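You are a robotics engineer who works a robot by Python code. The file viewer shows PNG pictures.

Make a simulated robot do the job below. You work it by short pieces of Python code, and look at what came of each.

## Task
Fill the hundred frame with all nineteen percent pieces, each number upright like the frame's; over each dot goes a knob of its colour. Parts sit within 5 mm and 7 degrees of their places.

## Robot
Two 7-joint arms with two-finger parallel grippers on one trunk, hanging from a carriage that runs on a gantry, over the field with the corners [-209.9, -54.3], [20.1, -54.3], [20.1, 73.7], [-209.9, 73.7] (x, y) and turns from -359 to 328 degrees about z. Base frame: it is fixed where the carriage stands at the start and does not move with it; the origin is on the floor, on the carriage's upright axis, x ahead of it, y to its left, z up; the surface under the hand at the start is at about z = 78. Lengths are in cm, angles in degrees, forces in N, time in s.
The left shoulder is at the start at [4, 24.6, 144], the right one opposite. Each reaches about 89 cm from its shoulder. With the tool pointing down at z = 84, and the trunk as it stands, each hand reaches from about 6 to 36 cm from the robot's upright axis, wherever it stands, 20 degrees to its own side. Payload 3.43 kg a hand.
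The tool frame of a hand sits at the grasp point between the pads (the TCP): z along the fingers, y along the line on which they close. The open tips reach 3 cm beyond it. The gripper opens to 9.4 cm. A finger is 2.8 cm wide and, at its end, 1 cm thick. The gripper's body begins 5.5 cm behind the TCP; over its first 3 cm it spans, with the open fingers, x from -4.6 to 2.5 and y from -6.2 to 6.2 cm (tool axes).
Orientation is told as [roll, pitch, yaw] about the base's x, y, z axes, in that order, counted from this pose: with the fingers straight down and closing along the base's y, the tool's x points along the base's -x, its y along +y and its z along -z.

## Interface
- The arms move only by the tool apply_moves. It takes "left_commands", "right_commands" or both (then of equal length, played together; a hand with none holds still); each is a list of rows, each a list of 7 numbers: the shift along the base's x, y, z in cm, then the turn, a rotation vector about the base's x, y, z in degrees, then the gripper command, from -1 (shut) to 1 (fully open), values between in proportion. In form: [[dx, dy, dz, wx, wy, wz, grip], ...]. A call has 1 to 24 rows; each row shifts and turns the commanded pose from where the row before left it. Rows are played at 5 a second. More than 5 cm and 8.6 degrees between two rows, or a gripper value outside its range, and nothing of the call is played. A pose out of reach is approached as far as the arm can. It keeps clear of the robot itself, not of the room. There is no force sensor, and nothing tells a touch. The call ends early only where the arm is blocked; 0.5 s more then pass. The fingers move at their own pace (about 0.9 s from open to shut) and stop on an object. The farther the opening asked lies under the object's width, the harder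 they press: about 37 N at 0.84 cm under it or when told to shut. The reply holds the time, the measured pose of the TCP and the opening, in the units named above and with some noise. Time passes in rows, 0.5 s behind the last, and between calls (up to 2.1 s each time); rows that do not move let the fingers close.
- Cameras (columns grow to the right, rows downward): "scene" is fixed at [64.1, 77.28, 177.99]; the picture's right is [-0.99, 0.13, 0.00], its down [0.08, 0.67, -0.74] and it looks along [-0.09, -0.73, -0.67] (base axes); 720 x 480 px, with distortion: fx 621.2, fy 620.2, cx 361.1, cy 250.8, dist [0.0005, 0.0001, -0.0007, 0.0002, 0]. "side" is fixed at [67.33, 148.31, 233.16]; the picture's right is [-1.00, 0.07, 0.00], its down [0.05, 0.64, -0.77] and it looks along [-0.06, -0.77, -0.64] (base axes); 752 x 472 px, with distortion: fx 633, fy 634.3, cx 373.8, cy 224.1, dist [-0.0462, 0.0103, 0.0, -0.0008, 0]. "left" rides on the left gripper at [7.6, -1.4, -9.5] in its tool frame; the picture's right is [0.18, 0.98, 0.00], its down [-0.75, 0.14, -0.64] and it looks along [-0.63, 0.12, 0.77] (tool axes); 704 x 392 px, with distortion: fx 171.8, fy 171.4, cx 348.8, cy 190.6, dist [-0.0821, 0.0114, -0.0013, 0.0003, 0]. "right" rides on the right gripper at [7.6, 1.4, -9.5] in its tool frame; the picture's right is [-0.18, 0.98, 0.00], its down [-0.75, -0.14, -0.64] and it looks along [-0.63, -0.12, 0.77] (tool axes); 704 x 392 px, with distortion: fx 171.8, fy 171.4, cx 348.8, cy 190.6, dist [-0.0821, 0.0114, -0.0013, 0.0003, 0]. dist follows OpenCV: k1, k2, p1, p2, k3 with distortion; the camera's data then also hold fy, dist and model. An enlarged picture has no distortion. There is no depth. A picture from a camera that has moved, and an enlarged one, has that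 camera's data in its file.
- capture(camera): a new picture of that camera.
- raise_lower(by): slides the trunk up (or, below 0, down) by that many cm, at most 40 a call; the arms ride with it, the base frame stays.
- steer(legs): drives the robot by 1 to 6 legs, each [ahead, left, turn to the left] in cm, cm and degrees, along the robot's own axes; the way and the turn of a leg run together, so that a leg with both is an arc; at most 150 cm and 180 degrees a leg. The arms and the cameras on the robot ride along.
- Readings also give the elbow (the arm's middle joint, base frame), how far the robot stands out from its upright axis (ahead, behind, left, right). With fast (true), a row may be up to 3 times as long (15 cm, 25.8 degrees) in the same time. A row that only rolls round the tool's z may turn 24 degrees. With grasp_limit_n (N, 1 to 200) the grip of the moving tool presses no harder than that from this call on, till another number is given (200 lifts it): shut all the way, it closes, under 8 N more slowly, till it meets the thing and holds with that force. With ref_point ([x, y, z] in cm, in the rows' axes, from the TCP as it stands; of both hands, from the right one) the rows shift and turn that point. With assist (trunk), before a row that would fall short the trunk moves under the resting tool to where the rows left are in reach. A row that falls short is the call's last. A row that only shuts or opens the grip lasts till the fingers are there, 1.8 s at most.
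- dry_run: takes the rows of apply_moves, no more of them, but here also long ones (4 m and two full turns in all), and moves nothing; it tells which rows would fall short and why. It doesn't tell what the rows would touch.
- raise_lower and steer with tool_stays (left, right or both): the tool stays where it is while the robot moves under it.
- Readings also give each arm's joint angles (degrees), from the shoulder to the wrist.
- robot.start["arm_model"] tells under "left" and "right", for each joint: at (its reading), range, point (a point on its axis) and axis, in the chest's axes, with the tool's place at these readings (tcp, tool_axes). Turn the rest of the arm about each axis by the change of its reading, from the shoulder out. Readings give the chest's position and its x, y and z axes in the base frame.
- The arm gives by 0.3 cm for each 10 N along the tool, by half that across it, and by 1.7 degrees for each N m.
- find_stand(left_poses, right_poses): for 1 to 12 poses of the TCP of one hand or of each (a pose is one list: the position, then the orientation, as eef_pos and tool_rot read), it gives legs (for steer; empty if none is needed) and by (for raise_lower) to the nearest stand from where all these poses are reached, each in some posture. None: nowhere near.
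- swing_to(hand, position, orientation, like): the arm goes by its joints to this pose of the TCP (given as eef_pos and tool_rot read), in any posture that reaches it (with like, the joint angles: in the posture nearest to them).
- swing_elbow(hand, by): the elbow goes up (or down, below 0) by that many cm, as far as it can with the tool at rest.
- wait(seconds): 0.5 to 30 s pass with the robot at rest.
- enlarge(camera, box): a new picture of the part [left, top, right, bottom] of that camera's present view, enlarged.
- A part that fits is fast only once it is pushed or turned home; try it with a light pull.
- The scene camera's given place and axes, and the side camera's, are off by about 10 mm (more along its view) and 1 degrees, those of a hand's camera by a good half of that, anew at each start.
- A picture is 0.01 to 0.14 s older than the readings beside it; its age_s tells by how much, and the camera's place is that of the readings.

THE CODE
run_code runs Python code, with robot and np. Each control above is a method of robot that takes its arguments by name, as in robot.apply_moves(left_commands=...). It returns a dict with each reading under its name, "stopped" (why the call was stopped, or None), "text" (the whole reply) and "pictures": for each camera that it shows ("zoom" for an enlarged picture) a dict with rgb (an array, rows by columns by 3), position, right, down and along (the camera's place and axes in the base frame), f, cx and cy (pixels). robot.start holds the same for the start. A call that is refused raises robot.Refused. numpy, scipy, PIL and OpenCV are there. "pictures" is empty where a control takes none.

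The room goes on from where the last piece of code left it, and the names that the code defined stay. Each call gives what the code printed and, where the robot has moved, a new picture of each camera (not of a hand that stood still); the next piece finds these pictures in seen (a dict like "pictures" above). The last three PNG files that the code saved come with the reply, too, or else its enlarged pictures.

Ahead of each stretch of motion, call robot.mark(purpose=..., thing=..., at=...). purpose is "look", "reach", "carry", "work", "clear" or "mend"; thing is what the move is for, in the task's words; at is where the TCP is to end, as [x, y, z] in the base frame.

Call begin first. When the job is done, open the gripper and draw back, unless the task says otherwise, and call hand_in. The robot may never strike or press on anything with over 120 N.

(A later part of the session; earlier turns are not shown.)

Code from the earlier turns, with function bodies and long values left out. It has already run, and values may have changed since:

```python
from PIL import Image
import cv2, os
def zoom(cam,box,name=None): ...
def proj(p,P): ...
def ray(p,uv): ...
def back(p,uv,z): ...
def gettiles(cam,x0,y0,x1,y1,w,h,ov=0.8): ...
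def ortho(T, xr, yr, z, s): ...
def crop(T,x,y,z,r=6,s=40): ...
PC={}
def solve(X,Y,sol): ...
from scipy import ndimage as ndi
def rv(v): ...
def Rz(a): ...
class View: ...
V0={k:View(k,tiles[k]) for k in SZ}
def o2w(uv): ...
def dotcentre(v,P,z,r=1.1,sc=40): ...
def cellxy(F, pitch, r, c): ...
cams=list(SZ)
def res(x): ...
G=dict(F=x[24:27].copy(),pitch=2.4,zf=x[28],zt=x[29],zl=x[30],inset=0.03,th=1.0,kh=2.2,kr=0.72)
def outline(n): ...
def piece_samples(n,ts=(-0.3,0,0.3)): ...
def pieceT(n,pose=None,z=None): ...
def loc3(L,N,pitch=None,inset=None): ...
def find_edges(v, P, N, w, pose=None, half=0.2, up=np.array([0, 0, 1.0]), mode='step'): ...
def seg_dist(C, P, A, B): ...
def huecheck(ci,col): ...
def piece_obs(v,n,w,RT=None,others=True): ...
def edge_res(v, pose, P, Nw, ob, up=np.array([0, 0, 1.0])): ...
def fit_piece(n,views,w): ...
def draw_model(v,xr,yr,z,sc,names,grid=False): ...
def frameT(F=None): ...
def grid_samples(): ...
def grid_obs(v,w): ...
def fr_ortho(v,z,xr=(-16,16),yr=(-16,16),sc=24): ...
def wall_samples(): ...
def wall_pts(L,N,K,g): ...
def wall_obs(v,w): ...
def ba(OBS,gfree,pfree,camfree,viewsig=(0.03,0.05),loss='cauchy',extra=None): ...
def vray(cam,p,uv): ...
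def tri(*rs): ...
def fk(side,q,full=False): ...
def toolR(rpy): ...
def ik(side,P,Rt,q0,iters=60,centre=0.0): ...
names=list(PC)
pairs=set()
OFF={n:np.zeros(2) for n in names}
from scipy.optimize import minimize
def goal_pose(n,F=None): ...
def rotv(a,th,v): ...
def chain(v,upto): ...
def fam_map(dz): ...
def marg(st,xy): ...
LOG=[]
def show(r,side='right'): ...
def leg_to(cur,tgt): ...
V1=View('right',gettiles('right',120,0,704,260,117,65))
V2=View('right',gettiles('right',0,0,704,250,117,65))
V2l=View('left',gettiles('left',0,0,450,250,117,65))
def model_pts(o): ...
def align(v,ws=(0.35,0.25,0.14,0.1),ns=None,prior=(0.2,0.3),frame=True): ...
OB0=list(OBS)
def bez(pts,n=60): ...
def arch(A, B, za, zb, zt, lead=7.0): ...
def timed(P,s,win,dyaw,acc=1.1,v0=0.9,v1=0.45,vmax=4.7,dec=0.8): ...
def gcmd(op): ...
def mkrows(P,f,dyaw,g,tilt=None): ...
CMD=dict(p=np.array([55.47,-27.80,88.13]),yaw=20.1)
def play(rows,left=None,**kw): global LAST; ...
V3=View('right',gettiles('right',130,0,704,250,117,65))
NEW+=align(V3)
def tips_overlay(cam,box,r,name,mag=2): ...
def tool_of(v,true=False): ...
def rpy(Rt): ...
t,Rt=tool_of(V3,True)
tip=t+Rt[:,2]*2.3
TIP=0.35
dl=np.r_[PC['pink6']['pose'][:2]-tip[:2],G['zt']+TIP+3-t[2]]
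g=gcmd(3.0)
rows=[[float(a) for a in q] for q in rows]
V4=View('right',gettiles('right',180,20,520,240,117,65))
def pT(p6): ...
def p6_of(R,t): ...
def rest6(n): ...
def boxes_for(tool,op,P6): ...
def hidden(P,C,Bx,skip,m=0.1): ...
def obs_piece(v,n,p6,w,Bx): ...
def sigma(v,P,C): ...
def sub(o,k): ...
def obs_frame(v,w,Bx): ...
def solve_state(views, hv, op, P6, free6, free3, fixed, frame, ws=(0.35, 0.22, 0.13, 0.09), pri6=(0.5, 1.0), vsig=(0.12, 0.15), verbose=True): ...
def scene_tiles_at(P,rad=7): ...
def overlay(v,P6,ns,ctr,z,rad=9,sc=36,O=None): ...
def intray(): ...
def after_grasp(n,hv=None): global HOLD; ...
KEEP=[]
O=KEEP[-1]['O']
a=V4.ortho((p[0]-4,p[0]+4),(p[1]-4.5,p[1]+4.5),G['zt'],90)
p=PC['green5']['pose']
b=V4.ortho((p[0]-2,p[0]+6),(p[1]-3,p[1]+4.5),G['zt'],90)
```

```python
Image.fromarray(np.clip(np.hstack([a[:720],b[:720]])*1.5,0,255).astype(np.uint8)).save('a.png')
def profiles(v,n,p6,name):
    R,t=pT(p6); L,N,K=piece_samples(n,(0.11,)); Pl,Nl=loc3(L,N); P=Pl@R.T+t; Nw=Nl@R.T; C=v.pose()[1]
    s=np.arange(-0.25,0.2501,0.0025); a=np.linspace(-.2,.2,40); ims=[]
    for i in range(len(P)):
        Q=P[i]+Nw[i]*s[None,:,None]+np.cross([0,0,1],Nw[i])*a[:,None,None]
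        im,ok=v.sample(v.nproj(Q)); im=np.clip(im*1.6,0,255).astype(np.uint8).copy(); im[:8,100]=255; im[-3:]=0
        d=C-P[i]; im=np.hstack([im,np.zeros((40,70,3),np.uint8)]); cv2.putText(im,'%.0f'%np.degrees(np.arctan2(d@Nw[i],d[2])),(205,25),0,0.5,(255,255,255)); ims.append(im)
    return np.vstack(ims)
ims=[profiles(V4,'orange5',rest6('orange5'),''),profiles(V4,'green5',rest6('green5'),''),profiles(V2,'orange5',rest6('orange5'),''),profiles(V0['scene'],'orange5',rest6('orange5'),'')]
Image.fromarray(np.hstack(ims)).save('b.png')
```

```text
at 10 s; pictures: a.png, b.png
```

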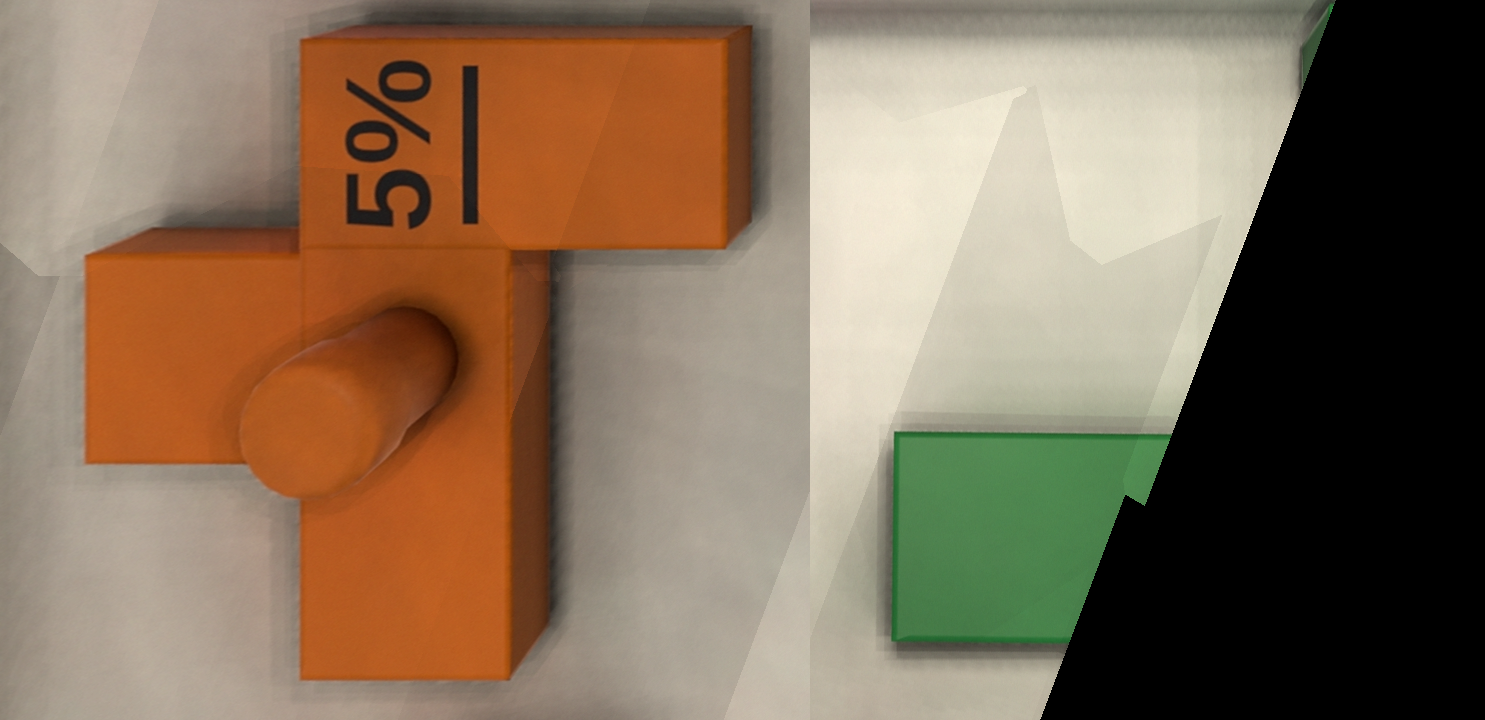

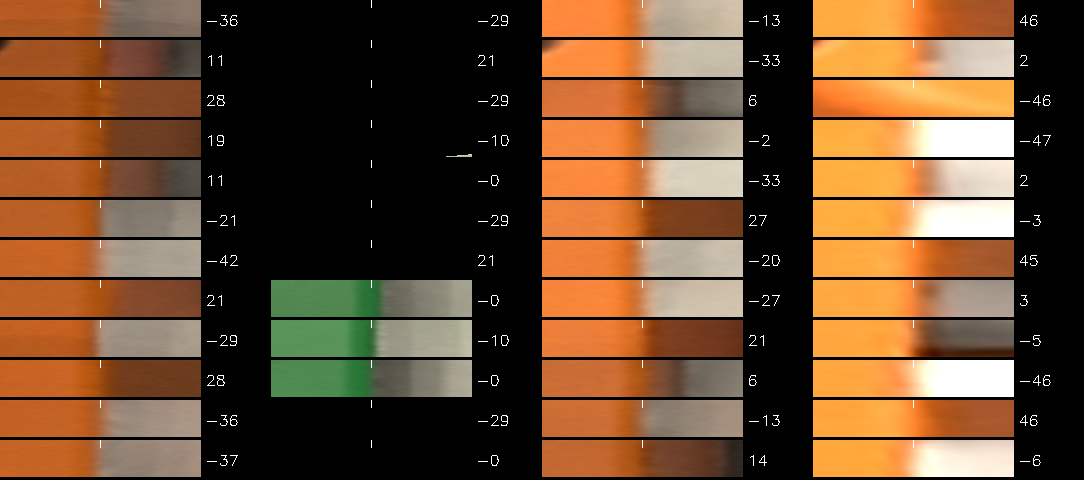

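```python
def find_edges(v,P,N,w,pose=None,half=0.2,up=np.array([0,0,1.]),mode='step'):
    pose=v.pose() if pose is None else pose
    Tn=np.cross(up,N); st=0.01; s=np.arange(-w-0.14,w+0.1401,st); a=np.linspace(-half,half,9)
    Q=P[:,None,None]+N[:,None,None]*s[None,None,:,None]+Tn[:,None,None]*a[None,:,None,None]
    n=v.nproj(Q,pose).reshape(len(P),-1,2); im,ok=v.sample(n,True)
    ok=ok.all(1); im=im.reshape(len(P),len(a),len(s),3).mean(1)
    if mode=='step': g=np.linalg.norm(ndi.gaussian_filter1d(im,1.5,axis=1,order=1),axis=2)/st
    else: g=ndi.gaussian_filter1d(im.mean(2),3.0,axis=1,order=2)/st**2/20
    so=np.zeros(len(P)); gs=np.zeros(len(P)); ci=np.zeros((len(P),3)); co=np.zeros((len(P),3)); idx=np.arange(14,len(s)-14)
    for i in range(len(P)):
        gi=g[i]; pk=idx[(gi[idx]>=gi[idx-1])&(gi[idx]>gi[idx+1])] if ok[i] else []
        if len(pk)==0: ok[i]=False; continue
        if mode=='step' and w<0.2:
            pk2=pk[gi[pk]>=0.4*gi[pk].max()]; j=pk2[np.argmax(np.log(gi[pk2])-(s[pk2]/(0.6*w))**2)]
        else: j=pk[gi[pk].argmax()]
        den=gi[j-1]-2*gi[j]+gi[j+1]; so[i]=s[j]+st*0.5*(gi[j-1]-gi[j+1])/den if den<0 else s[j]
        gs[i]=gi[j]; ci[i]=im[i,max(j-13,0):j-7].mean(0); co[i]=im[i,j+8:j+14].mean(0)
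    return v.nproj(P+N*so[:,None],pose),so,gs,ci,co,ok
OPEN={id(V1):9.4,id(V2):9.4,id(V3):3.0,id(V0['right']):9.4}
PC['pink6']['held']=False
def all_obs(v,w):
    P6={n:rest6(n) for n in names}
    Bx=boxes_for(tool_of(v,True) if v.cam=='right' else (np.array([0,0,-500.]),np.eye(3)),OPEN.get(id(v),9.4),P6)
    O=obs_frame(v,w,Bx)+[o for o in (obs_piece(v,n,P6[n],w,Bx) for n in names) if o]
    return O
for it in range(2):
    OB0=sum([all_obs(v,0.1) for v in list(V0.values())+[V1,V2,V2l,V3]],[])
    RES=ba(OB0,['F','zf','zt','zl','inset','hin','hout','hbot','zw'],names,cams,viewsig=(0.08,0.08))
PC['pink6']['held']=True
KEEP=[]; after_grasp('pink6',V4)
for o in KEEP[-1]['O']:
    if o['n'] in('orange5','green5','pink6'): print(o['v'].cam,o['n'],o['r'].round(3))
```

```text
scene [ 0.569 -0.777  0.721  0.487 -0.428  0.357] [0.177 0.173 0.159 0.01  0.076 0.069]
side [-0.157 -0.695  0.472  0.236  0.234  0.054] [0.296 0.18  0.157 0.01  0.079 0.066]
left [-0.246 -0.223  0.53  -0.278  0.047  0.186] [0.089 0.152 0.188 0.059 0.086 0.094]
right [-0.082  0.147  0.365  0.116 -0.081  0.173] [0.074 0.15  0.184 0.042 0.076 0.087]
F [ 54.971   2.892 -10.737] [0.079 0.076 0.103]
zf 79.53 [0.22]
zt 79.5 [0.221]
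zl 78.999 [0.221]
inset 0.033 [0.001]
hin 12.187 [0.004]
hout 13.506 [0.005]
hbot 15.185 [0.006]
zw 80.493 [0.221]
scene 1141 med 0.0071; side 1090 med 0.0104; left 1128 med 0.0079; right 2210 med 0.0076; 
scene [ 0.559 -0.778  0.722  0.486 -0.423  0.355] [0.177 0.173 0.159 0.009 0.076 0.069]
side [-0.152 -0.702  0.467  0.234  0.234  0.055] [0.296 0.18  0.157 0.01  0.079 0.066]
left [-0.246 -0.227  0.531 -0.277  0.046  0.187] [0.089 0.152 0.188 0.059 0.086 0.094]
right [-0.079  0.149  0.368  0.13  -0.086  0.172] [0.074 0.15  0.184 0.042 0.076 0.087]
F [ 54.969   2.89  -10.738] [0.079 0.076 0.103]
zf 79.526 [0.22]
zt 79.496 [0.221]
zl 78.993 [0.221]
inset 0.031 [0.001]
hin 12.185 [0.004]
hout 13.507 [0.005]
hbot 15.186 [0.006]
zw 80.489 [0.221]
scene 1141 med 0.0066; side 1090 med 0.0101; left 1128 med 0.008; right 2216 med 0.0072; 
  view d [-0.078 -0.036 -0.078  0.037  0.071  0.   ] F [ 54.969   2.89  -10.738]
   pink6 [ 64.746 -27.189  79.477   0.065  -0.388 -90.062] sd [0.005 0.006 0.01  0.165 0.183 0.077] [('right', 21, 0.004, 2), ('scene', 32, 0.007, 1)]
  moved by grasp [-0.001  0.001 -0.019  0.065 -0.388 -0.142] in hand [ 0.018 -0.032  3.444] tool [-0.062  0.05   0.046] [-0.239  0.206  0.04 ]
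right pink6 [ 0.002 -0.004 -0.005 -0.005 -0.005 -0.003 -0.003 -0.005 -0.005 -0.     0.001  0.001  0.     0.001  0.004  0.004  0.005 -0.024  0.08   0.079 -0.008]
right green5 [ 0.001  0.002  0.004  0.003  0.004 -0.001 -0.001 -0.001 -0.001 -0.004 -0.001 -0.   ]
right orange5 [ 0.007  0.006  0.003  0.014 -0.003  0.002  0.002  0.004  0.     0.024  0.027  0.026  0.005  0.009  0.008  0.008 -0.002  0.001 -0.004 -0.002  0.011  0.009
  0.007  0.008 -0.004 -0.004 -0.004 -0.004  0.017  0.022  0.013  0.011  0.     0.002 -0.002 -0.001 -0.003 -0.002  0.002  0.004  0.005  0.004  0.004  0.001
  0.001]
scene pink6 [-0.012  0.009  0.018 -0.035 -0.027  0.005  0.006  0.013  0.003  0.044  0.024 -0.005 -0.018 -0.011  0.004 -0.009 -0.008 -0.003  0.009 -0.009 -0.008 -0.005
 -0.003 -0.001 -0.005 -0.001 -0.009 -0.004  0.003  0.001 -0.003 -0.002]
scene orange5 [ 0.037  0.001 -0.004 -0.008 -0.004 -0.    -0.01   0.035  0.004  0.003  0.004  0.007  0.01   0.022  0.034  0.012 -0.002  0.007  0.003  0.002 -0.013 -0.02
 -0.013 -0.017  0.006  0.005 -0.01  -0.015 -0.    -0.003 -0.003 -0.     0.003  0.002  0.002 -0.002 -0.009 -0.011 -0.009 -0.01  -0.004 -0.002  0.004  0.001]
at 10 s; pictures: g.png
```

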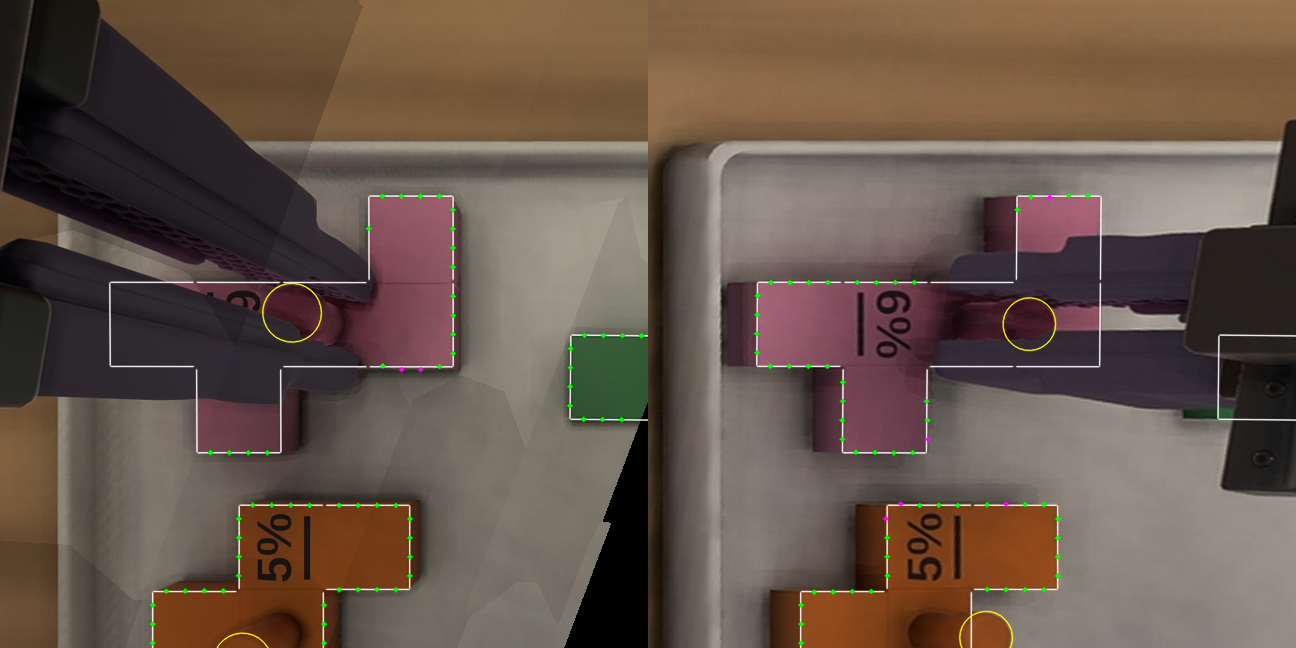

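```python
# thickness from the lower edges of the sides that face a camera
ths=[]
for v in (V0['scene'],V2,V3,V0['right'],V1):
    pose=v.pose(); C=pose[1]; a=[]
    for n in names:
        R,t=pieceT(n); L,N,K=PC[n]['S']; Pl,Nl=loc3(L,N); P=Pl@R.T+t-[0,0,0.95]; Nw=Nl@R.T; d=C-P; tn=(d*Nw).sum(1)/d[:,2]
        k=(tn>0.5)&(tn<1.5)
        if k.sum()==0: continue
        ob,so,gs,ci,co,ok=find_edges(v,P[k],Nw[k],0.21,pose); ok&=(gs>200)&(co.min(1)>0.6*co.max(1))&(ci.min(1)<0.6*ci.max(1))
        a+=list(0.95+(so/tn[k])[ok])
    print(v.cam,len(a),np.percentile(a,[25,50,75]))
```

```text
scene 106 [0.874 0.881 0.886]
right 22 [0.968 0.97  0.978]
right 15 [0.908 0.915 0.966]
right 75 [0.855 0.869 0.88 ]
right 23 [0.861 0.867 0.871]
at 10 s; pictures: none, as the robot has not moved
```

```python
G['th']=0.95; HOV=1.4; ZT=89.0
def wrap(a): return (a+180)%360-180
def nice(n): return f"{PC[n]['col']} {n[-1]}% piece"
def plan_carry(n,turn=None,zt=ZT):
    gp=goal_pose(n); p6=HOLD['p6']; dy=wrap(gp[2]-p6[5])
    if turn is not None and abs(turn-dy)>180: dy+=360*np.sign(turn-dy)
    off=p6[:3]-HOLD['tool'][0]; off2=Rz(dy)@off
    bias=HOLD['tool'][0]-HOLD['cmd']
    B=np.r_[gp[:2],G['zf']+G['th']+HOV]-off2-PBIAS
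    A=CMD['p']; P,s,win=arch(A,B,A[2]+3.2,B[2]+1.6,zt)
    Pp,f=timed(P,s,win,dy,v1=0.35,dec=0.7)
    return mkrows(Pp,f,dy,-1.),B
PBIAS=np.zeros(3)
def hand_tiles(): return View('right',gettiles('right',110,0,600,240,117,65))
def frame_tiles(): return View('scene',gettiles('scene',280,305,450,445,120,80))
def placed(): return [m for m in names if PC[m].get('placed')]
def measure(n,ws=(0.35,0.22,0.13,0.09),name='m.png',kind='hover',guess=None):
    global CUR
    hv=hand_tiles(); sv=frame_tiles(); pl=[m for m in placed() if m!=n]; P6={m:rest6(m) for m in pl}
    # first the camera against the frame and the pieces that lie in it
    t,Rt=tool_of(hv); P6[n]=p6_of(Rt@HOLD['R'],t+Rt@HOLD['t']) if guess is None else guess
    solve_state([hv],hv,LAST['right_opening'],P6,[],[],pl,True,ws=(0.3,0.22),verbose=False) if True else None
    G['F']=FREF.copy()
    if guess is None: t,Rt=tool_of(hv,True); P6[n]=p6_of(Rt@HOLD['R'],t+Rt@HOLD['t'])
    pred=P6[n].copy()
    P6,O=solve_state([hv,sv],hv,LAST['right_opening'],P6,[n],pl,[],True,ws=ws[1:])
    t,Rt=tool_of(hv,True); R,tp=pT(P6[n])
    gp=goal_pose(n); Rf=Rz(G['F'][2])[:2,:2]
    print('  slip in hand',P6[n]-pred,'\n  tool-cmd',t-CMD['p'],rpy(Rt)[:2],round(wrap(rpy(Rt)[2]-CMD['yaw']),2))
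    print('  ERR frame axes',(P6[n][:2]-gp[:2])@Rf,'turn',round(wrap(P6[n][5]-gp[2]),2),'height',round(P6[n][2]-G['zf']-G['th'],3),'tilt',P6[n][3:5].round(2))
    for m in pl:
        mv=P6[m][[0,1,5]]-PC[m]['pose']
        if abs(mv[:2]).max()>0.02 or abs(mv[2])>0.4: print('  shifted',m,mv)
        PC[m]['pose']=P6[m][[0,1,5]].copy()
    CUR=dict(n=n,p6=P6[n],tool=(t,Rt),hv=hv,sv=sv,O=O,P6=P6,cmd=CMD['p'].copy(),yaw=CMD['yaw'])
    KEEP.append(dict(kind=kind,n=n,R0=hv.R0,C0=hv.C0,d=hv.d.copy(),cmd=CMD['p'].copy(),yaw=CMD['yaw'],p6=P6[n].copy(),tool=(t,Rt)))
    Image.fromarray(np.hstack([overlay(v,P6,P6,P6[n],P6[n][2],O=O) for v in (hv,sv)])).save(name)
    return P6[n]
FREF=G['F'].copy()
rows,B=plan_carry('pink6'); print(len(rows),B); print(np.array(rows).round(2))
d=robot.dry_run(right_commands=rows); print(d['text'])
if d['text'].startswith('every row'):
    robot.mark(purpose='carry',thing=nice('pink6'),at=[float(B[0]),float(B[1]),float(B[2]-HOV)])
    play(rows); measure('pink6')
```

```text
15 [50.23  -2.434 85.319]
[[ 0.    0.    1.42  0.    0.    0.   -1.  ]
 [-0.05  0.09  2.45  0.    0.    0.2  -1.  ]
 [-1.27  2.16  1.81  0.    0.    5.86 -1.  ]
 [-1.38  2.35  0.4   0.    0.    8.07 -1.  ]
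 [-1.4   2.38  0.05  0.    0.    8.07 -1.  ]
 [-1.4   2.38  0.    0.    0.    8.07 -1.  ]
 [-1.4   2.38  0.    0.    0.    8.07 -1.  ]
 [-1.4   2.38  0.    0.    0.    8.07 -1.  ]
 [-1.4   2.38  0.    0.    0.    8.07 -1.  ]
 [-1.4   2.38 -0.    0.    0.    8.07 -1.  ]
 [-1.4   2.38 -0.12  0.    0.    8.07 -1.  ]
 [-1.28  2.19 -0.48  0.    0.    6.72 -1.  ]
 [-0.74  1.26 -1.17  0.    0.    1.95 -1.  ]
 [-0.02  0.04 -1.28  0.    0.    0.03 -1.  ]
 [ 0.    0.   -0.63  0.    0.    0.   -1.  ]]
every row is in reach
t 12.9 stopped None pos [50.34, -2.52, 85.32] rot [-0.1, 0.1, 159.4] open 1.27 q [78.3, 43.7, -104.1, 103.3, -70.2, -13.3, 9.1] chest [2.03, 4.05, 128.06]
   rows 15 cmd [50.23  -2.434 85.319] 159.42 err [ 0.11 -0.09  0.  ]
  view d [ 0.018 -0.04   0.073 -0.081 -0.008  0.032] F [ 54.967   2.894 -10.737]
   pink6 [ 50.222  -2.518  81.99   -0.754   0.238 -10.812] sd [0.005 0.006 0.01  0.206 0.146 0.089] [('right', 20, 0.003, 0), ('scene', 40, 0.01, 3)]
  slip in hand [-0.044  0.014  0.046 -0.856  0.085  0.078] 
  tool-cmd [ 0.    -0.11   0.068] [0.105 0.174] -0.1
  ERR frame axes [-0.027 -0.128] turn -0.08 height 1.514 tilt [-0.75  0.24]
at 13 s; pictures: scene, right, side, m.png
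```

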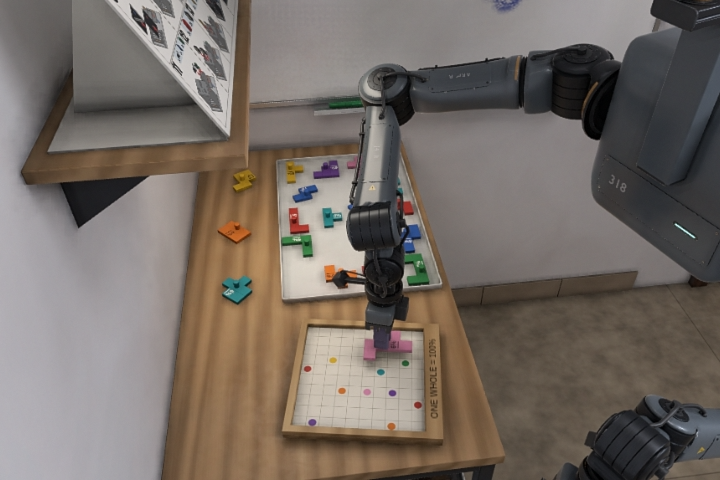

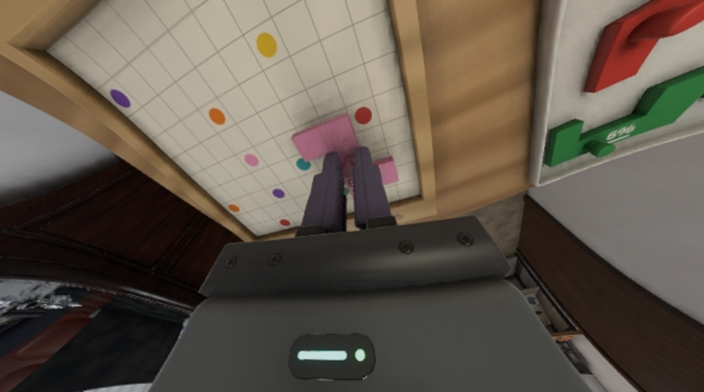

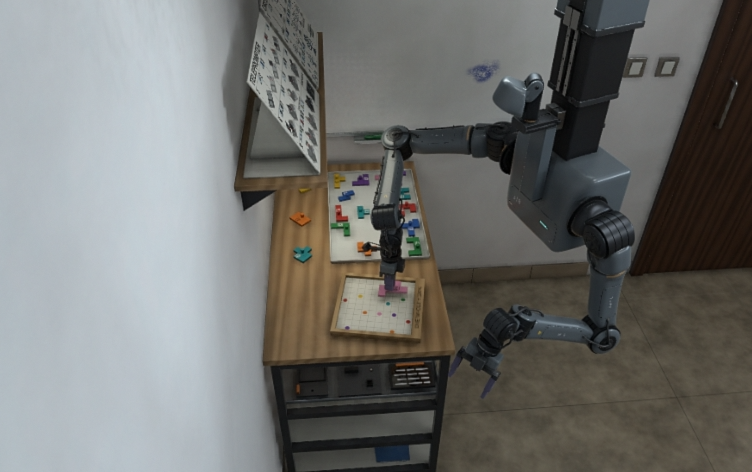

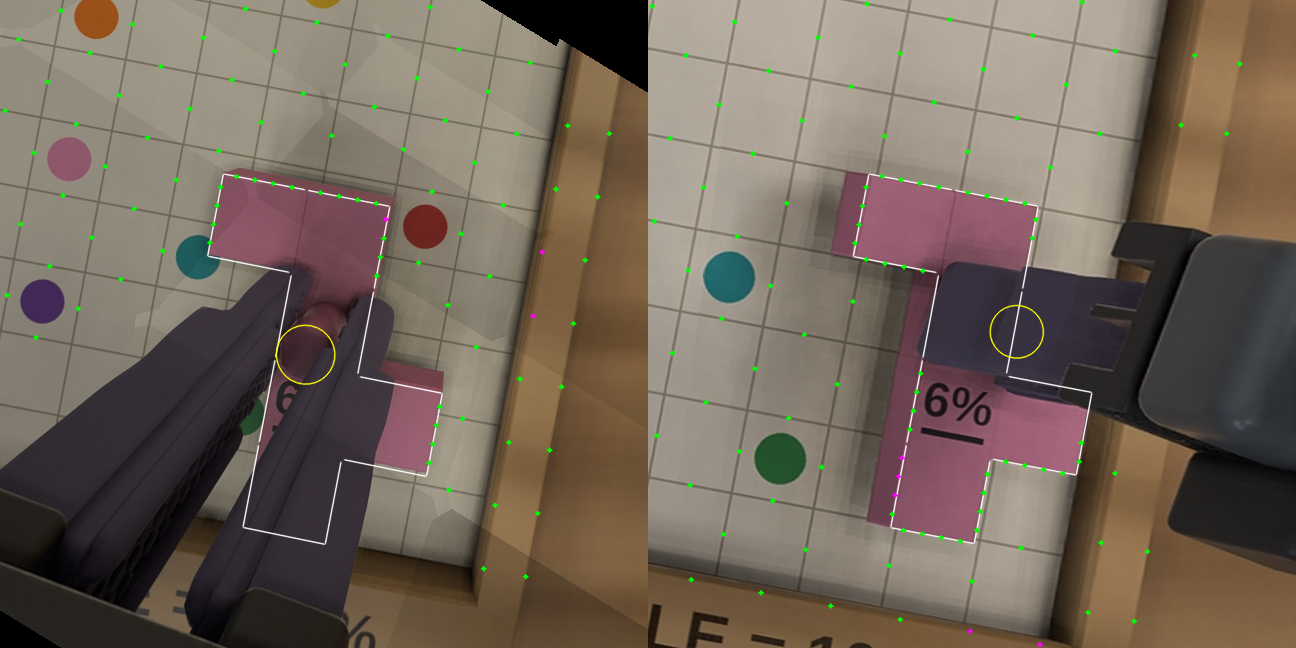

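```python
def inhand_shift(Oa,Ob,n,hv):
    a=[o for o in Oa if o['n']==n and o['v'].cam=='right'][0]; b=[o for o in Ob if o['n']==n and o['v'].cam=='right'][0]
    R,t=pT(CUR['p6']); out=[]
    for i,l in enumerate(b['L']):
        j=np.where(abs(a['L']-l).sum(1)<1e-6)[0]
        if len(j):
            Pl,Nl=loc3(b['L'][i:i+1],b['N'][i:i+1]); f=lambda ob:edge_res(hv,hv.pose(),Pl@R.T+t,Nl@R.T,ob[None],R[:,2])[0]
            out.append((l,b['N'][i],f(b['ob'][i])-f(a['ob'][j[0]])))
    return out
for q in inhand_shift(KEEP[0]['O'],CUR['O'],'pink6',CUR['hv']): print(q[0],q[1],round(q[2],3))
for o in CUR['O']: print(o['v'].cam,o['n'],len(o['r']),np.median(abs(o['r'])).round(4), o['r'].round(3) if o['n']=='pink6' else '')
```

```text
[1.5  0.67] [1. 0.] -0.05
[1.5  0.89] [1. 0.] -0.047
[1.5  1.11] [1. 0.] -0.048
[1.5  1.33] [1. 0.] -0.047
[1.33 1.5 ] [0. 1.] 0.011
[1.11 1.5 ] [0. 1.] 0.011
[0.89 1.5 ] [0. 1.] 0.012
[0.67 1.5 ] [0. 1.] 0.014
[-1.33 -1.5 ] [ 0. -1.] 0.009
[-1.11 -1.5 ] [ 0. -1.] 0.007
[-0.89 -1.5 ] [ 0. -1.] 0.006
[-0.67 -1.5 ] [ 0. -1.] 0.007
[ 1.5  -0.33] [1. 0.] -0.056
[ 1.5  -0.11] [1. 0.] -0.059
[1.5  0.11] [1. 0.] -0.057
[1.5  0.33] [1. 0.] -0.058
[ 0.67 -0.5 ] [ 0. -1.] 0.019
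[ 0.89 -0.5 ] [ 0. -1.] -0.085
[ 1.11 -0.5 ] [ 0. -1.] -0.085
[ 1.33 -0.5 ] [ 0. -1.] -0.042
right grid 111 0.0022 
right wall 30 0.0271 
right pink6 20 0.0027 [-0.     0.001 -0.002 -0.002  0.002  0.003  0.003  0.006  0.001  0.     0.001  0.001  0.005  0.004  0.005  0.002  0.007  0.008  0.008 -0.035]
scene grid 155 0.0025 
scene wall 87 0.0074 
scene pink6 40 0.01 [ 0.015  0.028  0.017  0.027  0.007  0.008  0.01   0.009  0.01   0.004  0.005  0.017  0.005  0.001  0.017  0.02   0.012 -0.027  0.006  0.006  0.009  0.007
  0.001  0.003  0.002  0.001  0.051  0.046  0.045  0.025  0.006  0.009  0.011  0.01   0.004  0.005 -0.022 -0.015 -0.019 -0.022]
at 13 s; pictures: none, as the robot has not moved
```

```python
for o in CUR['O']:
    if o['n']=='wall' and o['v'].cam=='right':
        P,Nw=model_pts(o); d=o['v'].pose()[1]-P
        for l,nn,k,r,th in zip(o['L'],o['N'],o['K'],o['r'],np.degrees(np.arctan2((d*Nw).sum(1),d[:,2]))): print(l,nn,k,round(r,3),round(th))
# silhouette edges of the pieces in the close views, against the viewing angle
for v,O in ((V2,[o for o in OB0 if o['v'] is V2]),(V3,[o for o in OB0 if o['v'] is V3]),(V0['scene'],[o for o in OB0 if o['v'] is V0['scene']])):
    T=[];Rr=[]
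    for o in O:
        if o['n'] in PC and o['n']!='pink6':
            P,Nw=model_pts(o); d=v.pose()[1]-P; k=np.linalg.norm(d,axis=1)<(28 if v.cam=='right' else 999)
            T+=list(np.degrees(np.arctan2((d*Nw).sum(1),d[:,2]))[k]); Rr+=list(edge_res(v,v.pose(),P,Nw,o['ob'])[k])
    T=np.array(T);Rr=np.array(Rr)
    print(v.cam,[(a,int(((T>=a)&(T<b)).sum()),round(float(np.median(Rr[(T>=a)&(T<b)])),3)) for a,b in zip((-70,-45,-30,-15,-3,3,15,30,45),(-45,-30,-15,-3,3,15,30,45,70)) if ((T>=a)&(T<b)).sum()>3])
o=fr_ortho(CUR['hv'],G['zw'],(-4,4),(-14.5,-9),110); o=o.copy()
for yy in (-12,-12.2,-13.5): cv2.line(o,(int((-9-yy)*110),0),(int((-9-yy)*110),60),(0,255,255),1)
Image.fromarray(o).save('a.png')
```

```text
[ 7. -0.] [0. 1.] 0 0.079 56
[ 5. -0.] [0. 1.] 0 -0.041 56
[ 5. -0.] [0. 1.] 1 0.032 -57
[ 3. -0.] [0. 1.] 0 -0.033 56
[ 3. -0.] [0. 1.] 1 0.034 -57
[ 1. -0.] [0. 1.] 0 -0.031 56
[ 1. -0.] [0. 1.] 1 0.035 -57
[-1.  0.] [0. 1.] 0 0.093 56
[-1.  0.] [0. 1.] 1 0.037 -57
[-3.  0.] [0. 1.] 0 0.092 56
[-3.  0.] [0. 1.] 1 0.035 -57
[-5.  0.] [0. 1.] 0 -0.047 56
[-5.  0.] [0. 1.] 1 0.027 -57
[-7.  0.] [0. 1.] 1 0.024 -57
[-11.  -0.] [ 0. -1.] 0 0.007 14
[-11.  -0.] [ 0. -1.] 1 -0.002 -19
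[-9. -0.] [ 0. -1.] 0 0.026 14
[-9. -0.] [ 0. -1.] 1 -0.004 -19
[-7. -0.] [ 0. -1.] 0 -0.028 14
[-7. -0.] [ 0. -1.] 1 -0.004 -19
[-5. -0.] [ 0. -1.] 0 0.003 14
[-5. -0.] [ 0. -1.] 1 -0.007 -19
[-3. -0.] [ 0. -1.] 0 -0.036 14
[-3. -0.] [ 0. -1.] 1 -0.007 -19
[-1. -0.] [ 0. -1.] 0 0.05 14
[-1. -0.] [ 0. -1.] 1 -0.018 -19
[1. 0.] [ 0. -1.] 0 0.002 14
[1. 0.] [ 0. -1.] 1 -0.009 -19
[3. 0.] [ 0. -1.] 0 0.006 14
[3. 0.] [ 0. -1.] 1 -0.014 -19
right [(-70, 4, 0.005), (-45, 13, 0.0), (-30, 17, -0.006), (-15, 21, 0.001), (-3, 16, -0.002), (3, 16, -0.001), (15, 21, 0.004), (30, 24, -0.003)]
right [(-70, 18, -0.009), (-45, 22, -0.001), (-30, 21, 0.002), (-15, 7, -0.008), (-3, 9, 0.003), (3, 16, -0.001), (15, 36, 0.006), (30, 12, -0.005), (45, 11, -0.001)]
scene [(-70, 160, 0.006), (-45, 35, 0.003), (-30, 58, -0.0), (-15, 95, 0.001), (-3, 108, 0.004), (3, 109, 0.002), (15, 20, 0.003), (30, 68, 0.002), (45, 156, 0.007)]
at 13 s; pictures: a.png
```

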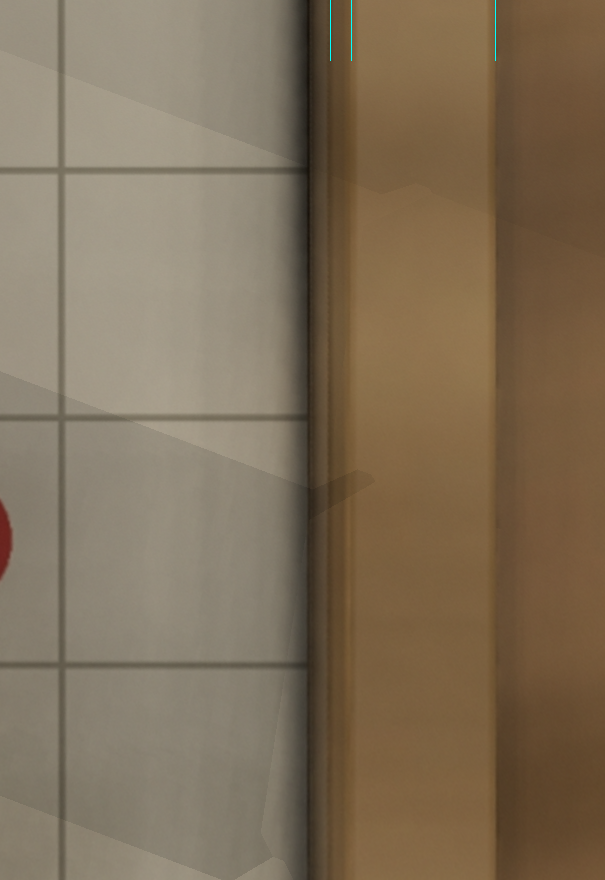

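```python
GAP=0.06; WG=0.21
for ax in (0,1):
    pp=[q for q in pairs if q[2]==ax]
    def gaps(x):
        d=dict(zip(names,x)); return np.array([d.get(b,0)-d.get(a,0)+(WG if 'W' in a+b else GAP) for a,b,_ in pp])
    s=minimize(lambda x:np.exp(-gaps(x)/0.025).sum()*100,np.zeros(19),method='BFGS')
    for n,vv in zip(names,s.x): OFF[n][ax]=vv
    print(ax,np.sort(gaps(s.x)).round(3))
def correction(n,tiltgain=0.0,target=None):
    p=CUR['p6']; gp=goal_pose(n) if target is None else target; t=CUR['tool'][0]
    w=np.r_[-p[3:5]*tiltgain,wrap(gp[2]-p[5])]
    newp=t+rv(w)@(p[:3]-t)
    return np.r_[gp[:2]-newp[:2],G['zf']+G['th']-newp[2]],w
def setdown(n,stop=0.0,tiltgain=0.0,target=None,extra=(0,0)):
    dl,w=correction(n,tiltgain,target); dl[:2]+=extra; dz=dl[2]+stop
    print('correct',dl,w)
    rows=[[dl[0],dl[1],0.06*dz,*w,-1],[0,0,0.14*dz,0,0,0,-1],[0,0,0.3*dz,0,0,0,-1],[0,0,0.35*dz,0,0,0,-1],[0,0,0.15*dz,0,0,0,-1]]
    robot.mark(purpose='carry',thing=nice(n),at=[float(a) for a in CMD['p']+[dl[0],dl[1],dz]])
    rehold(); play([[float(a) for a in q] for q in rows]); return measure(n,ws=(0.3,0.15,0.12,0.09),kind='down')
def rehold():
    t,Rt=CUR['tool']; R,tp=pT(CUR['p6']); HOLD['R']=Rt.T@R; HOLD['t']=Rt.T@(tp-t)
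setdown('pink6',stop=0.0,tiltgain=0.5)
```

```text
0 [0.089 0.09  0.09  0.091 0.092 0.093 0.093 0.094 0.095 0.095 0.095 0.096 0.097 0.098 0.098 0.1   0.105 0.106 0.106 0.107 0.107 0.111 0.111 0.114 0.115 0.115
 0.117 0.119 0.127 0.127 0.13  0.131 0.136 0.137 0.137 0.143 0.153 0.157 0.166]
1 [0.059 0.06  0.06  0.06  0.06  0.061 0.082 0.086 0.088 0.088 0.089 0.089 0.09  0.091 0.092 0.093 0.093 0.095 0.098 0.103 0.104 0.105 0.106 0.11  0.11  0.111
 0.113 0.117 0.118 0.119 0.12  0.121 0.121 0.121 0.122 0.126 0.128 0.136 0.148 0.148 0.149 0.151 0.161]
correct [ 0.044  0.103 -1.514] [ 0.377 -0.119  0.076]
t 14.2 stopped None pos [50.26, -2.27, 83.9] rot [-0.5, 0.0, 159.2] open 1.27 q [76.7, 43.2, -104.4, 101.8, -68.2, -14.3, 7.8] chest [2.03, 4.04, 128.06]
   rows 5 cmd [50.274 -2.331 83.805] 159.5 err [-0.01  0.06  0.1 ]
  view d [ 0.08  -0.112  0.022 -0.115  0.031  0.036] F [ 54.968   2.893 -10.725]
   pink6 [ 50.185  -2.32   80.512  -0.517  -0.393 -10.603] sd [0.005 0.006 0.01  0.192 0.148 0.094] [('right', 20, 0.005, 0), ('scene', 40, 0.018, 2)]
  slip in hand [ 0.022 -0.012 -0.03  -0.281 -0.589  0.202] 
  tool-cmd [-0.097 -0.043  0.133] [-0.395  0.03 ] -0.15
  ERR frame axes [-0.104  0.056] turn 0.12 height 0.036 tilt [-0.52 -0.39]
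at 14 s; pictures: scene, right, side, m.png
```

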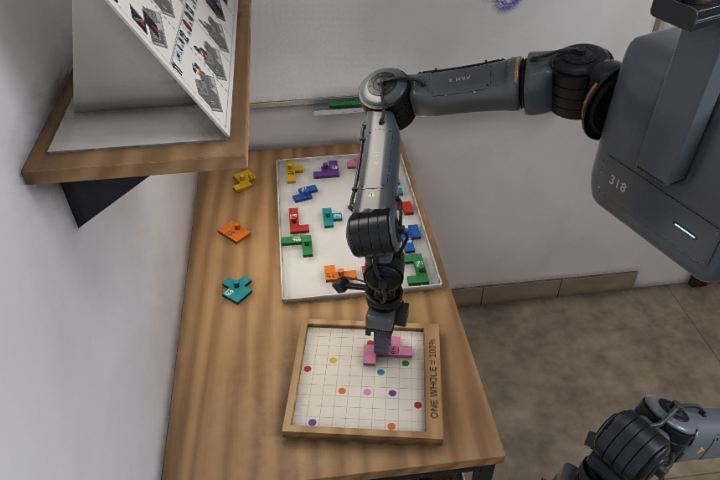

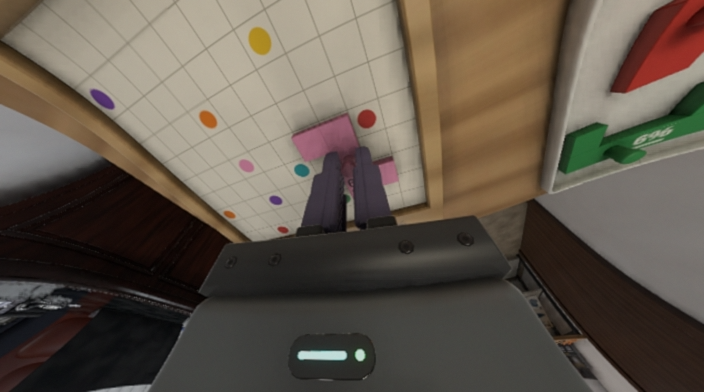

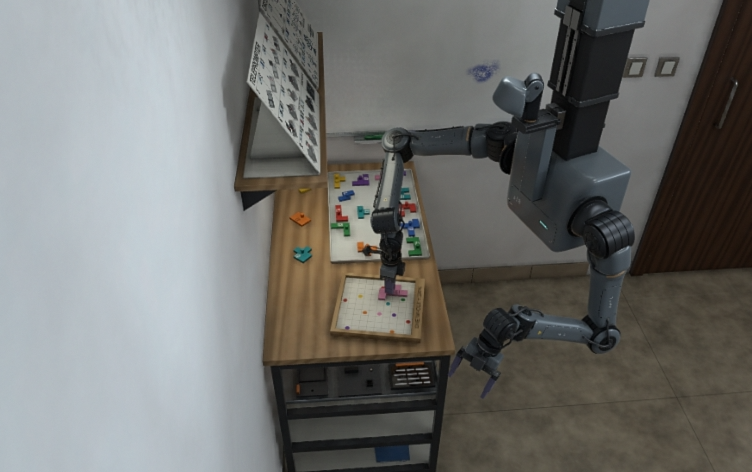

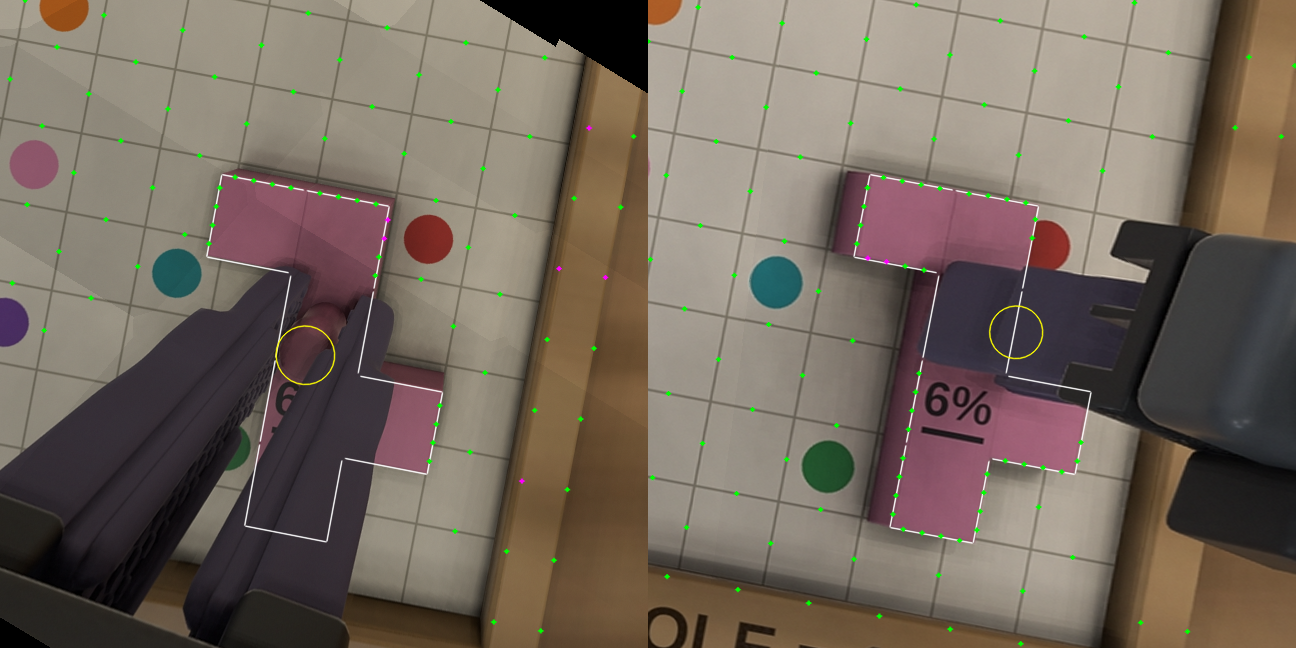

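```python
def nudge(n,dz=0.0,target=None,gain=1.0,purpose='carry',nrow=2,turn=True):
    dl,w=correction(n,0.,target); dl*=gain; dl[2]=dz
    if not turn: w*=0
    print('correct',dl,w)
    rows=[[*map(float,dl/nrow),*map(float,w/nrow),-1.] for i in range(nrow)]
    robot.mark(purpose=purpose,thing=nice(n),at=[float(a) for a in CMD['p']+dl])
    rehold(); play(rows); return measure(n,ws=(0.3,0.15,0.12,0.09),kind='nudge')
nudge('pink6',dz=0.03)
print(LAST['text'])
ch=np.array(LAST['chest position'])
for l in LOG[2:]:
    p_,R_=fk('right',l['right_joint angles']); Rc=np.array(l['chest axes']).T
    print(np.array(l['right_joint angles']),(Rc@p_+l['chest position']).round(2),rpy(Rc@R_).round(2),l['right_eef_pos'],l['right_tool_rot'])
```

```text
correct [ 0.091 -0.074  0.03 ] [ 0.     0.    -0.122]
t 14.8 stopped None pos [50.48, -2.32, 83.89] rot [-0.5, 0.0, 159.2] open 1.27 q [76.7, 43.3, -104.4, 101.7, -68.2, -14.1, 7.7] chest [2.03, 4.04, 128.05]
   rows 2 cmd [50.365 -2.405 83.835] 159.38 err [0.11 0.08 0.06]
  view d [-0.041 -0.114 -0.09  -0.046  0.08  -0.011] F [ 54.967   2.894 -10.734]
   pink6 [ 50.272  -2.32   80.491  -0.668  -0.443 -10.632] sd [0.005 0.006 0.009 0.172 0.148 0.091] [('right', 20, 0.003, 0), ('scene', 41, 0.008, 1)]
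  slip in hand [-0.013  0.006 -0.024 -0.161 -0.076 -0.026] 
  tool-cmd [-0.092  0.022  0.104] [-0.393  0.008] -0.04
  ERR frame axes [-0.016  0.071] turn 0.1 height 0.015 tilt [-0.67 -0.44]
clock: 14.8
left_eef_pos: [32.32, 42.37, 90.91]
left_tool_rot: [-11.0, -19.3, 55.4]
left_opening: 9.38
left_joint angles: [-8.9, 9.8, -8.3, 127.8, 21.1, -96.6, 24.2]
left_elbow: [-6.38, 32.72, 94.69]
right_eef_pos: [50.48, -2.32, 83.89]
right_tool_rot: [-0.5, 0.0, 159.2]
right_opening: 1.27
right_joint angles: [76.7, 43.3, -104.4, 101.7, -68.2, -14.1, 7.7]
right_elbow: [45.85, -28.65, 121.23]
right joints allow a turn about the tool's z of: [170.0, -190.0]
trunk travel left (down, up): [-43.3, 34.8]
robot x, y, heading: [1.67, 4.2, 19.9]
stands out: [50.9, 9.4, 36.0, 53.3]
chest position: [2.03, 4.04, 128.05]
chest axes: [[0.939, 0.3441, 0.0], [-0.3441, 0.939, 0.0], [0.0, 0.0, 1.0]]
[  78.3   43.7 -104.1  103.3  -70.2  -13.3    9.1] [50.28 -2.47 85.24] [  0.04   0.08 159.36] [50.34, -2.52, 85.32] [-0.1, 0.1, 159.4]
[  76.7   43.2 -104.4  101.8  -68.2  -14.3    7.8] [50.3  -2.26 83.84] [ -0.5    0.06 159.35] [50.26, -2.27, 83.9] [-0.5, 0.0, 159.2]
[  76.7   43.3 -104.4  101.7  -68.2  -14.1    7.7] [50.33 -2.34 83.82] [ -0.45  -0.09 159.27] [50.48, -2.32, 83.89] [-0.5, 0.0, 159.2]
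at 15 s; pictures: scene, side, m.png
```

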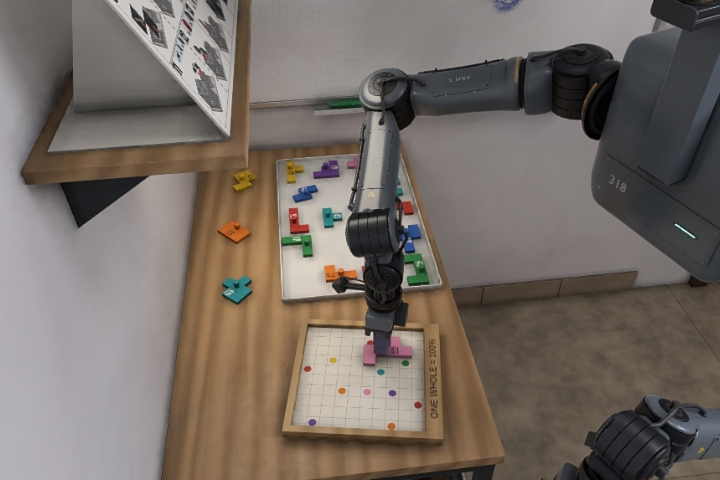

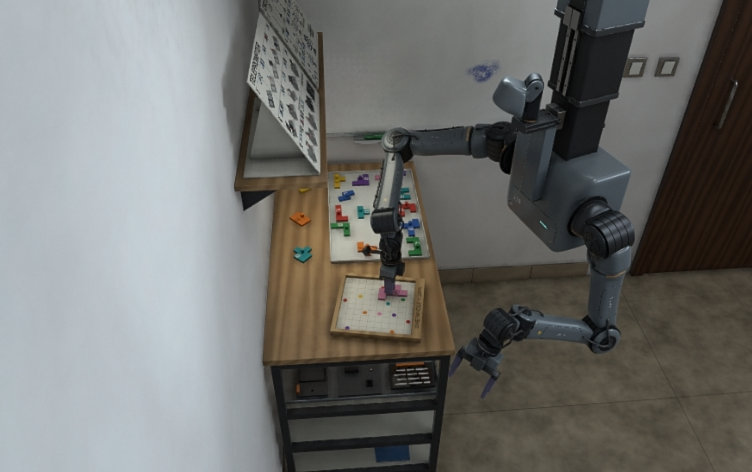

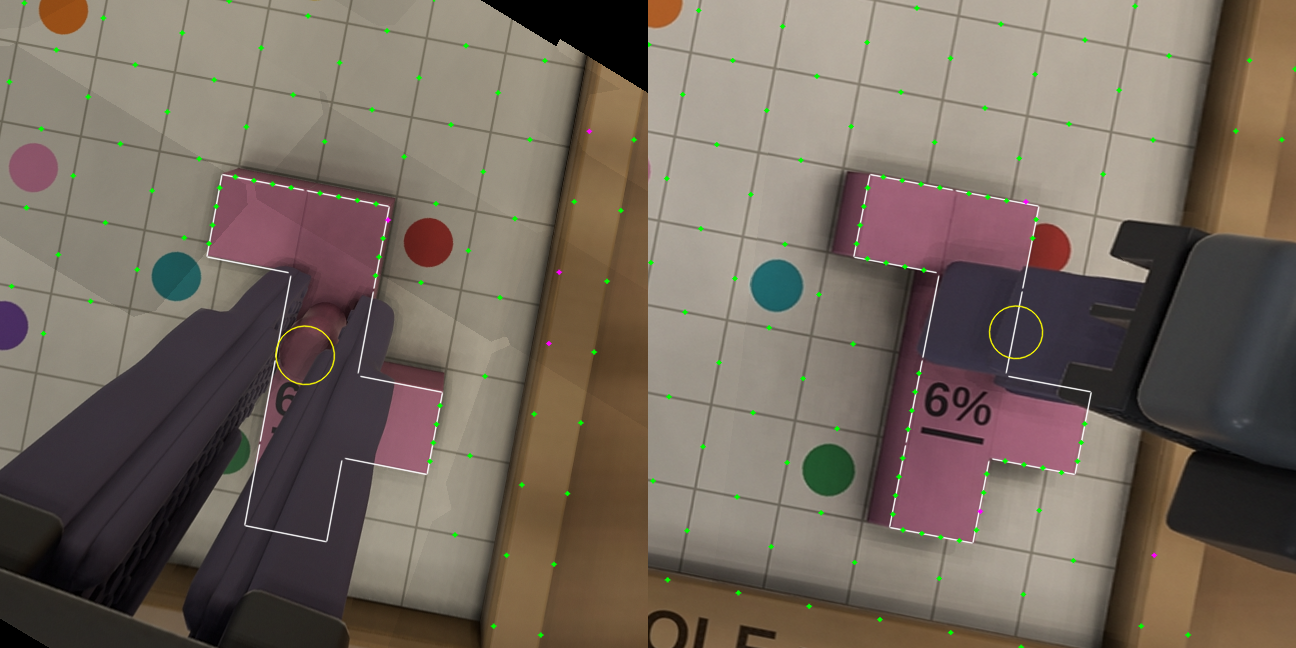

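```python
def jac(q,head=20.1):
    p,R,ax,pt=fk('right',q,True); H=Rz(head)
    return np.vstack([H@np.cross(ax,p-pt).T*np.pi/180,H@ax.T])
J=jac(LAST['right_joint angles']); print(J)
U,S_,Vt=np.linalg.svd(J); print('null',Vt[-1])
for nm,e in (('hover',[0,-0.11,0.068,0.105,0.174,-0.1]),('down',[-0.097,-0.043,0.133,-0.395-0.377,0.03+0.119,-0.15]),('down, no tilt',[-0.097,-0.043,0.133,-0.395,0.03,-0.15]),('nudge',[-0.092,0.022,0.104,-0.393-0.377,0.008+0.119,-0.04])):
    print(nm,np.linalg.pinv(J)@np.array(e))
print('descent',np.linalg.pinv(J)@np.array([0.044,0.103,-1.514,0.377,-0.119,0.076]))
print('nudge',np.linalg.pinv(J)@np.array([0.091,-0.074,0.03,0,0,-0.122]))
J=jac(LOG[1]['right_joint angles']); print('pick',np.linalg.pinv(J)@np.array([-0.062,0.05,0.046,-0.239,0.206,0.04]),np.array(LOG[1]['right_joint angles'])-LOG[0]['right_joint angles'])
```

```text
[[ 0.725  0.322  0.354 -0.611  0.103 -0.323 -0.   ]
 [ 0.265 -0.78   0.59   0.27   0.446  0.075  0.   ]
 [ 0.683 -0.008  0.494  0.114  0.004  0.     0.   ]
 [ 0.344 -0.216  0.901  0.303  0.945  0.226  0.001]
 [-0.939 -0.079 -0.401  0.304 -0.217  0.974  0.008]
 [ 0.    -0.973 -0.167  0.903 -0.244  0.008 -1.   ]]
null [ 0.495 -0.096 -0.705  0.065  0.391  0.245  0.177]
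hover [ 0.038  0.265  0.066  0.1    0.007  0.235 -0.079]
down [ 0.248 -0.469 -0.061 -0.059 -0.968  0.125  0.8  ]
down, no tilt [ 0.17  -0.153 -0.008  0.185 -0.566 -0.009  0.605]
nudge [ 0.229 -0.585 -0.076 -0.142 -0.939  0.102  0.723]
descent [-1.506 -0.543 -0.617 -1.685  2.157 -0.854 -1.5  ]
nudge [ 0.043  0.103  0.021 -0.076 -0.007  0.081 -0.048]
pick [ 0.151 -0.139 -0.076 -0.007 -0.379 -0.171  0.16 ] [-2.  -1.9 -0.8 -3.7  3.3  0.1 -2.2]
at 15 s; pictures: none, as the robot has not moved
```

```python
nudge('pink6',dz=0.0,turn=False)
```

```text
correct [ 0.002 -0.073  0.   ] [ 0.  0. -0.]
t 15.3 stopped None pos [50.42, -2.31, 83.98] rot [-0.5, 0.0, 159.2] open 1.27 q [76.7, 43.4, -104.4, 101.6, -68.1, -14.1, 7.4] chest [2.04, 4.04, 128.05]
   rows 2 cmd [50.367 -2.478 83.835] 159.38 err [0.05 0.17 0.15]
  view d [ 0.053 -0.018 -0.078 -0.074  0.057  0.1  ] F [ 54.967   2.894 -10.73 ]
   pink6 [ 50.385  -2.456  80.48   -0.619  -0.513 -10.6  ] sd [0.005 0.006 0.009 0.174 0.147 0.093] [('right', 20, 0.004, 0), ('scene', 41, 0.017, 6)]
  slip in hand [ 0.009 -0.005 -0.011  0.048 -0.039  0.085] 
  tool-cmd [ 0.016 -0.038  0.103] [-0.399  0.037] -0.06
  ERR frame axes [ 0.12  -0.041] turn 0.13 height 0.005 tilt [-0.62 -0.51]
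at 15 s; pictures: scene, side, m.png
```

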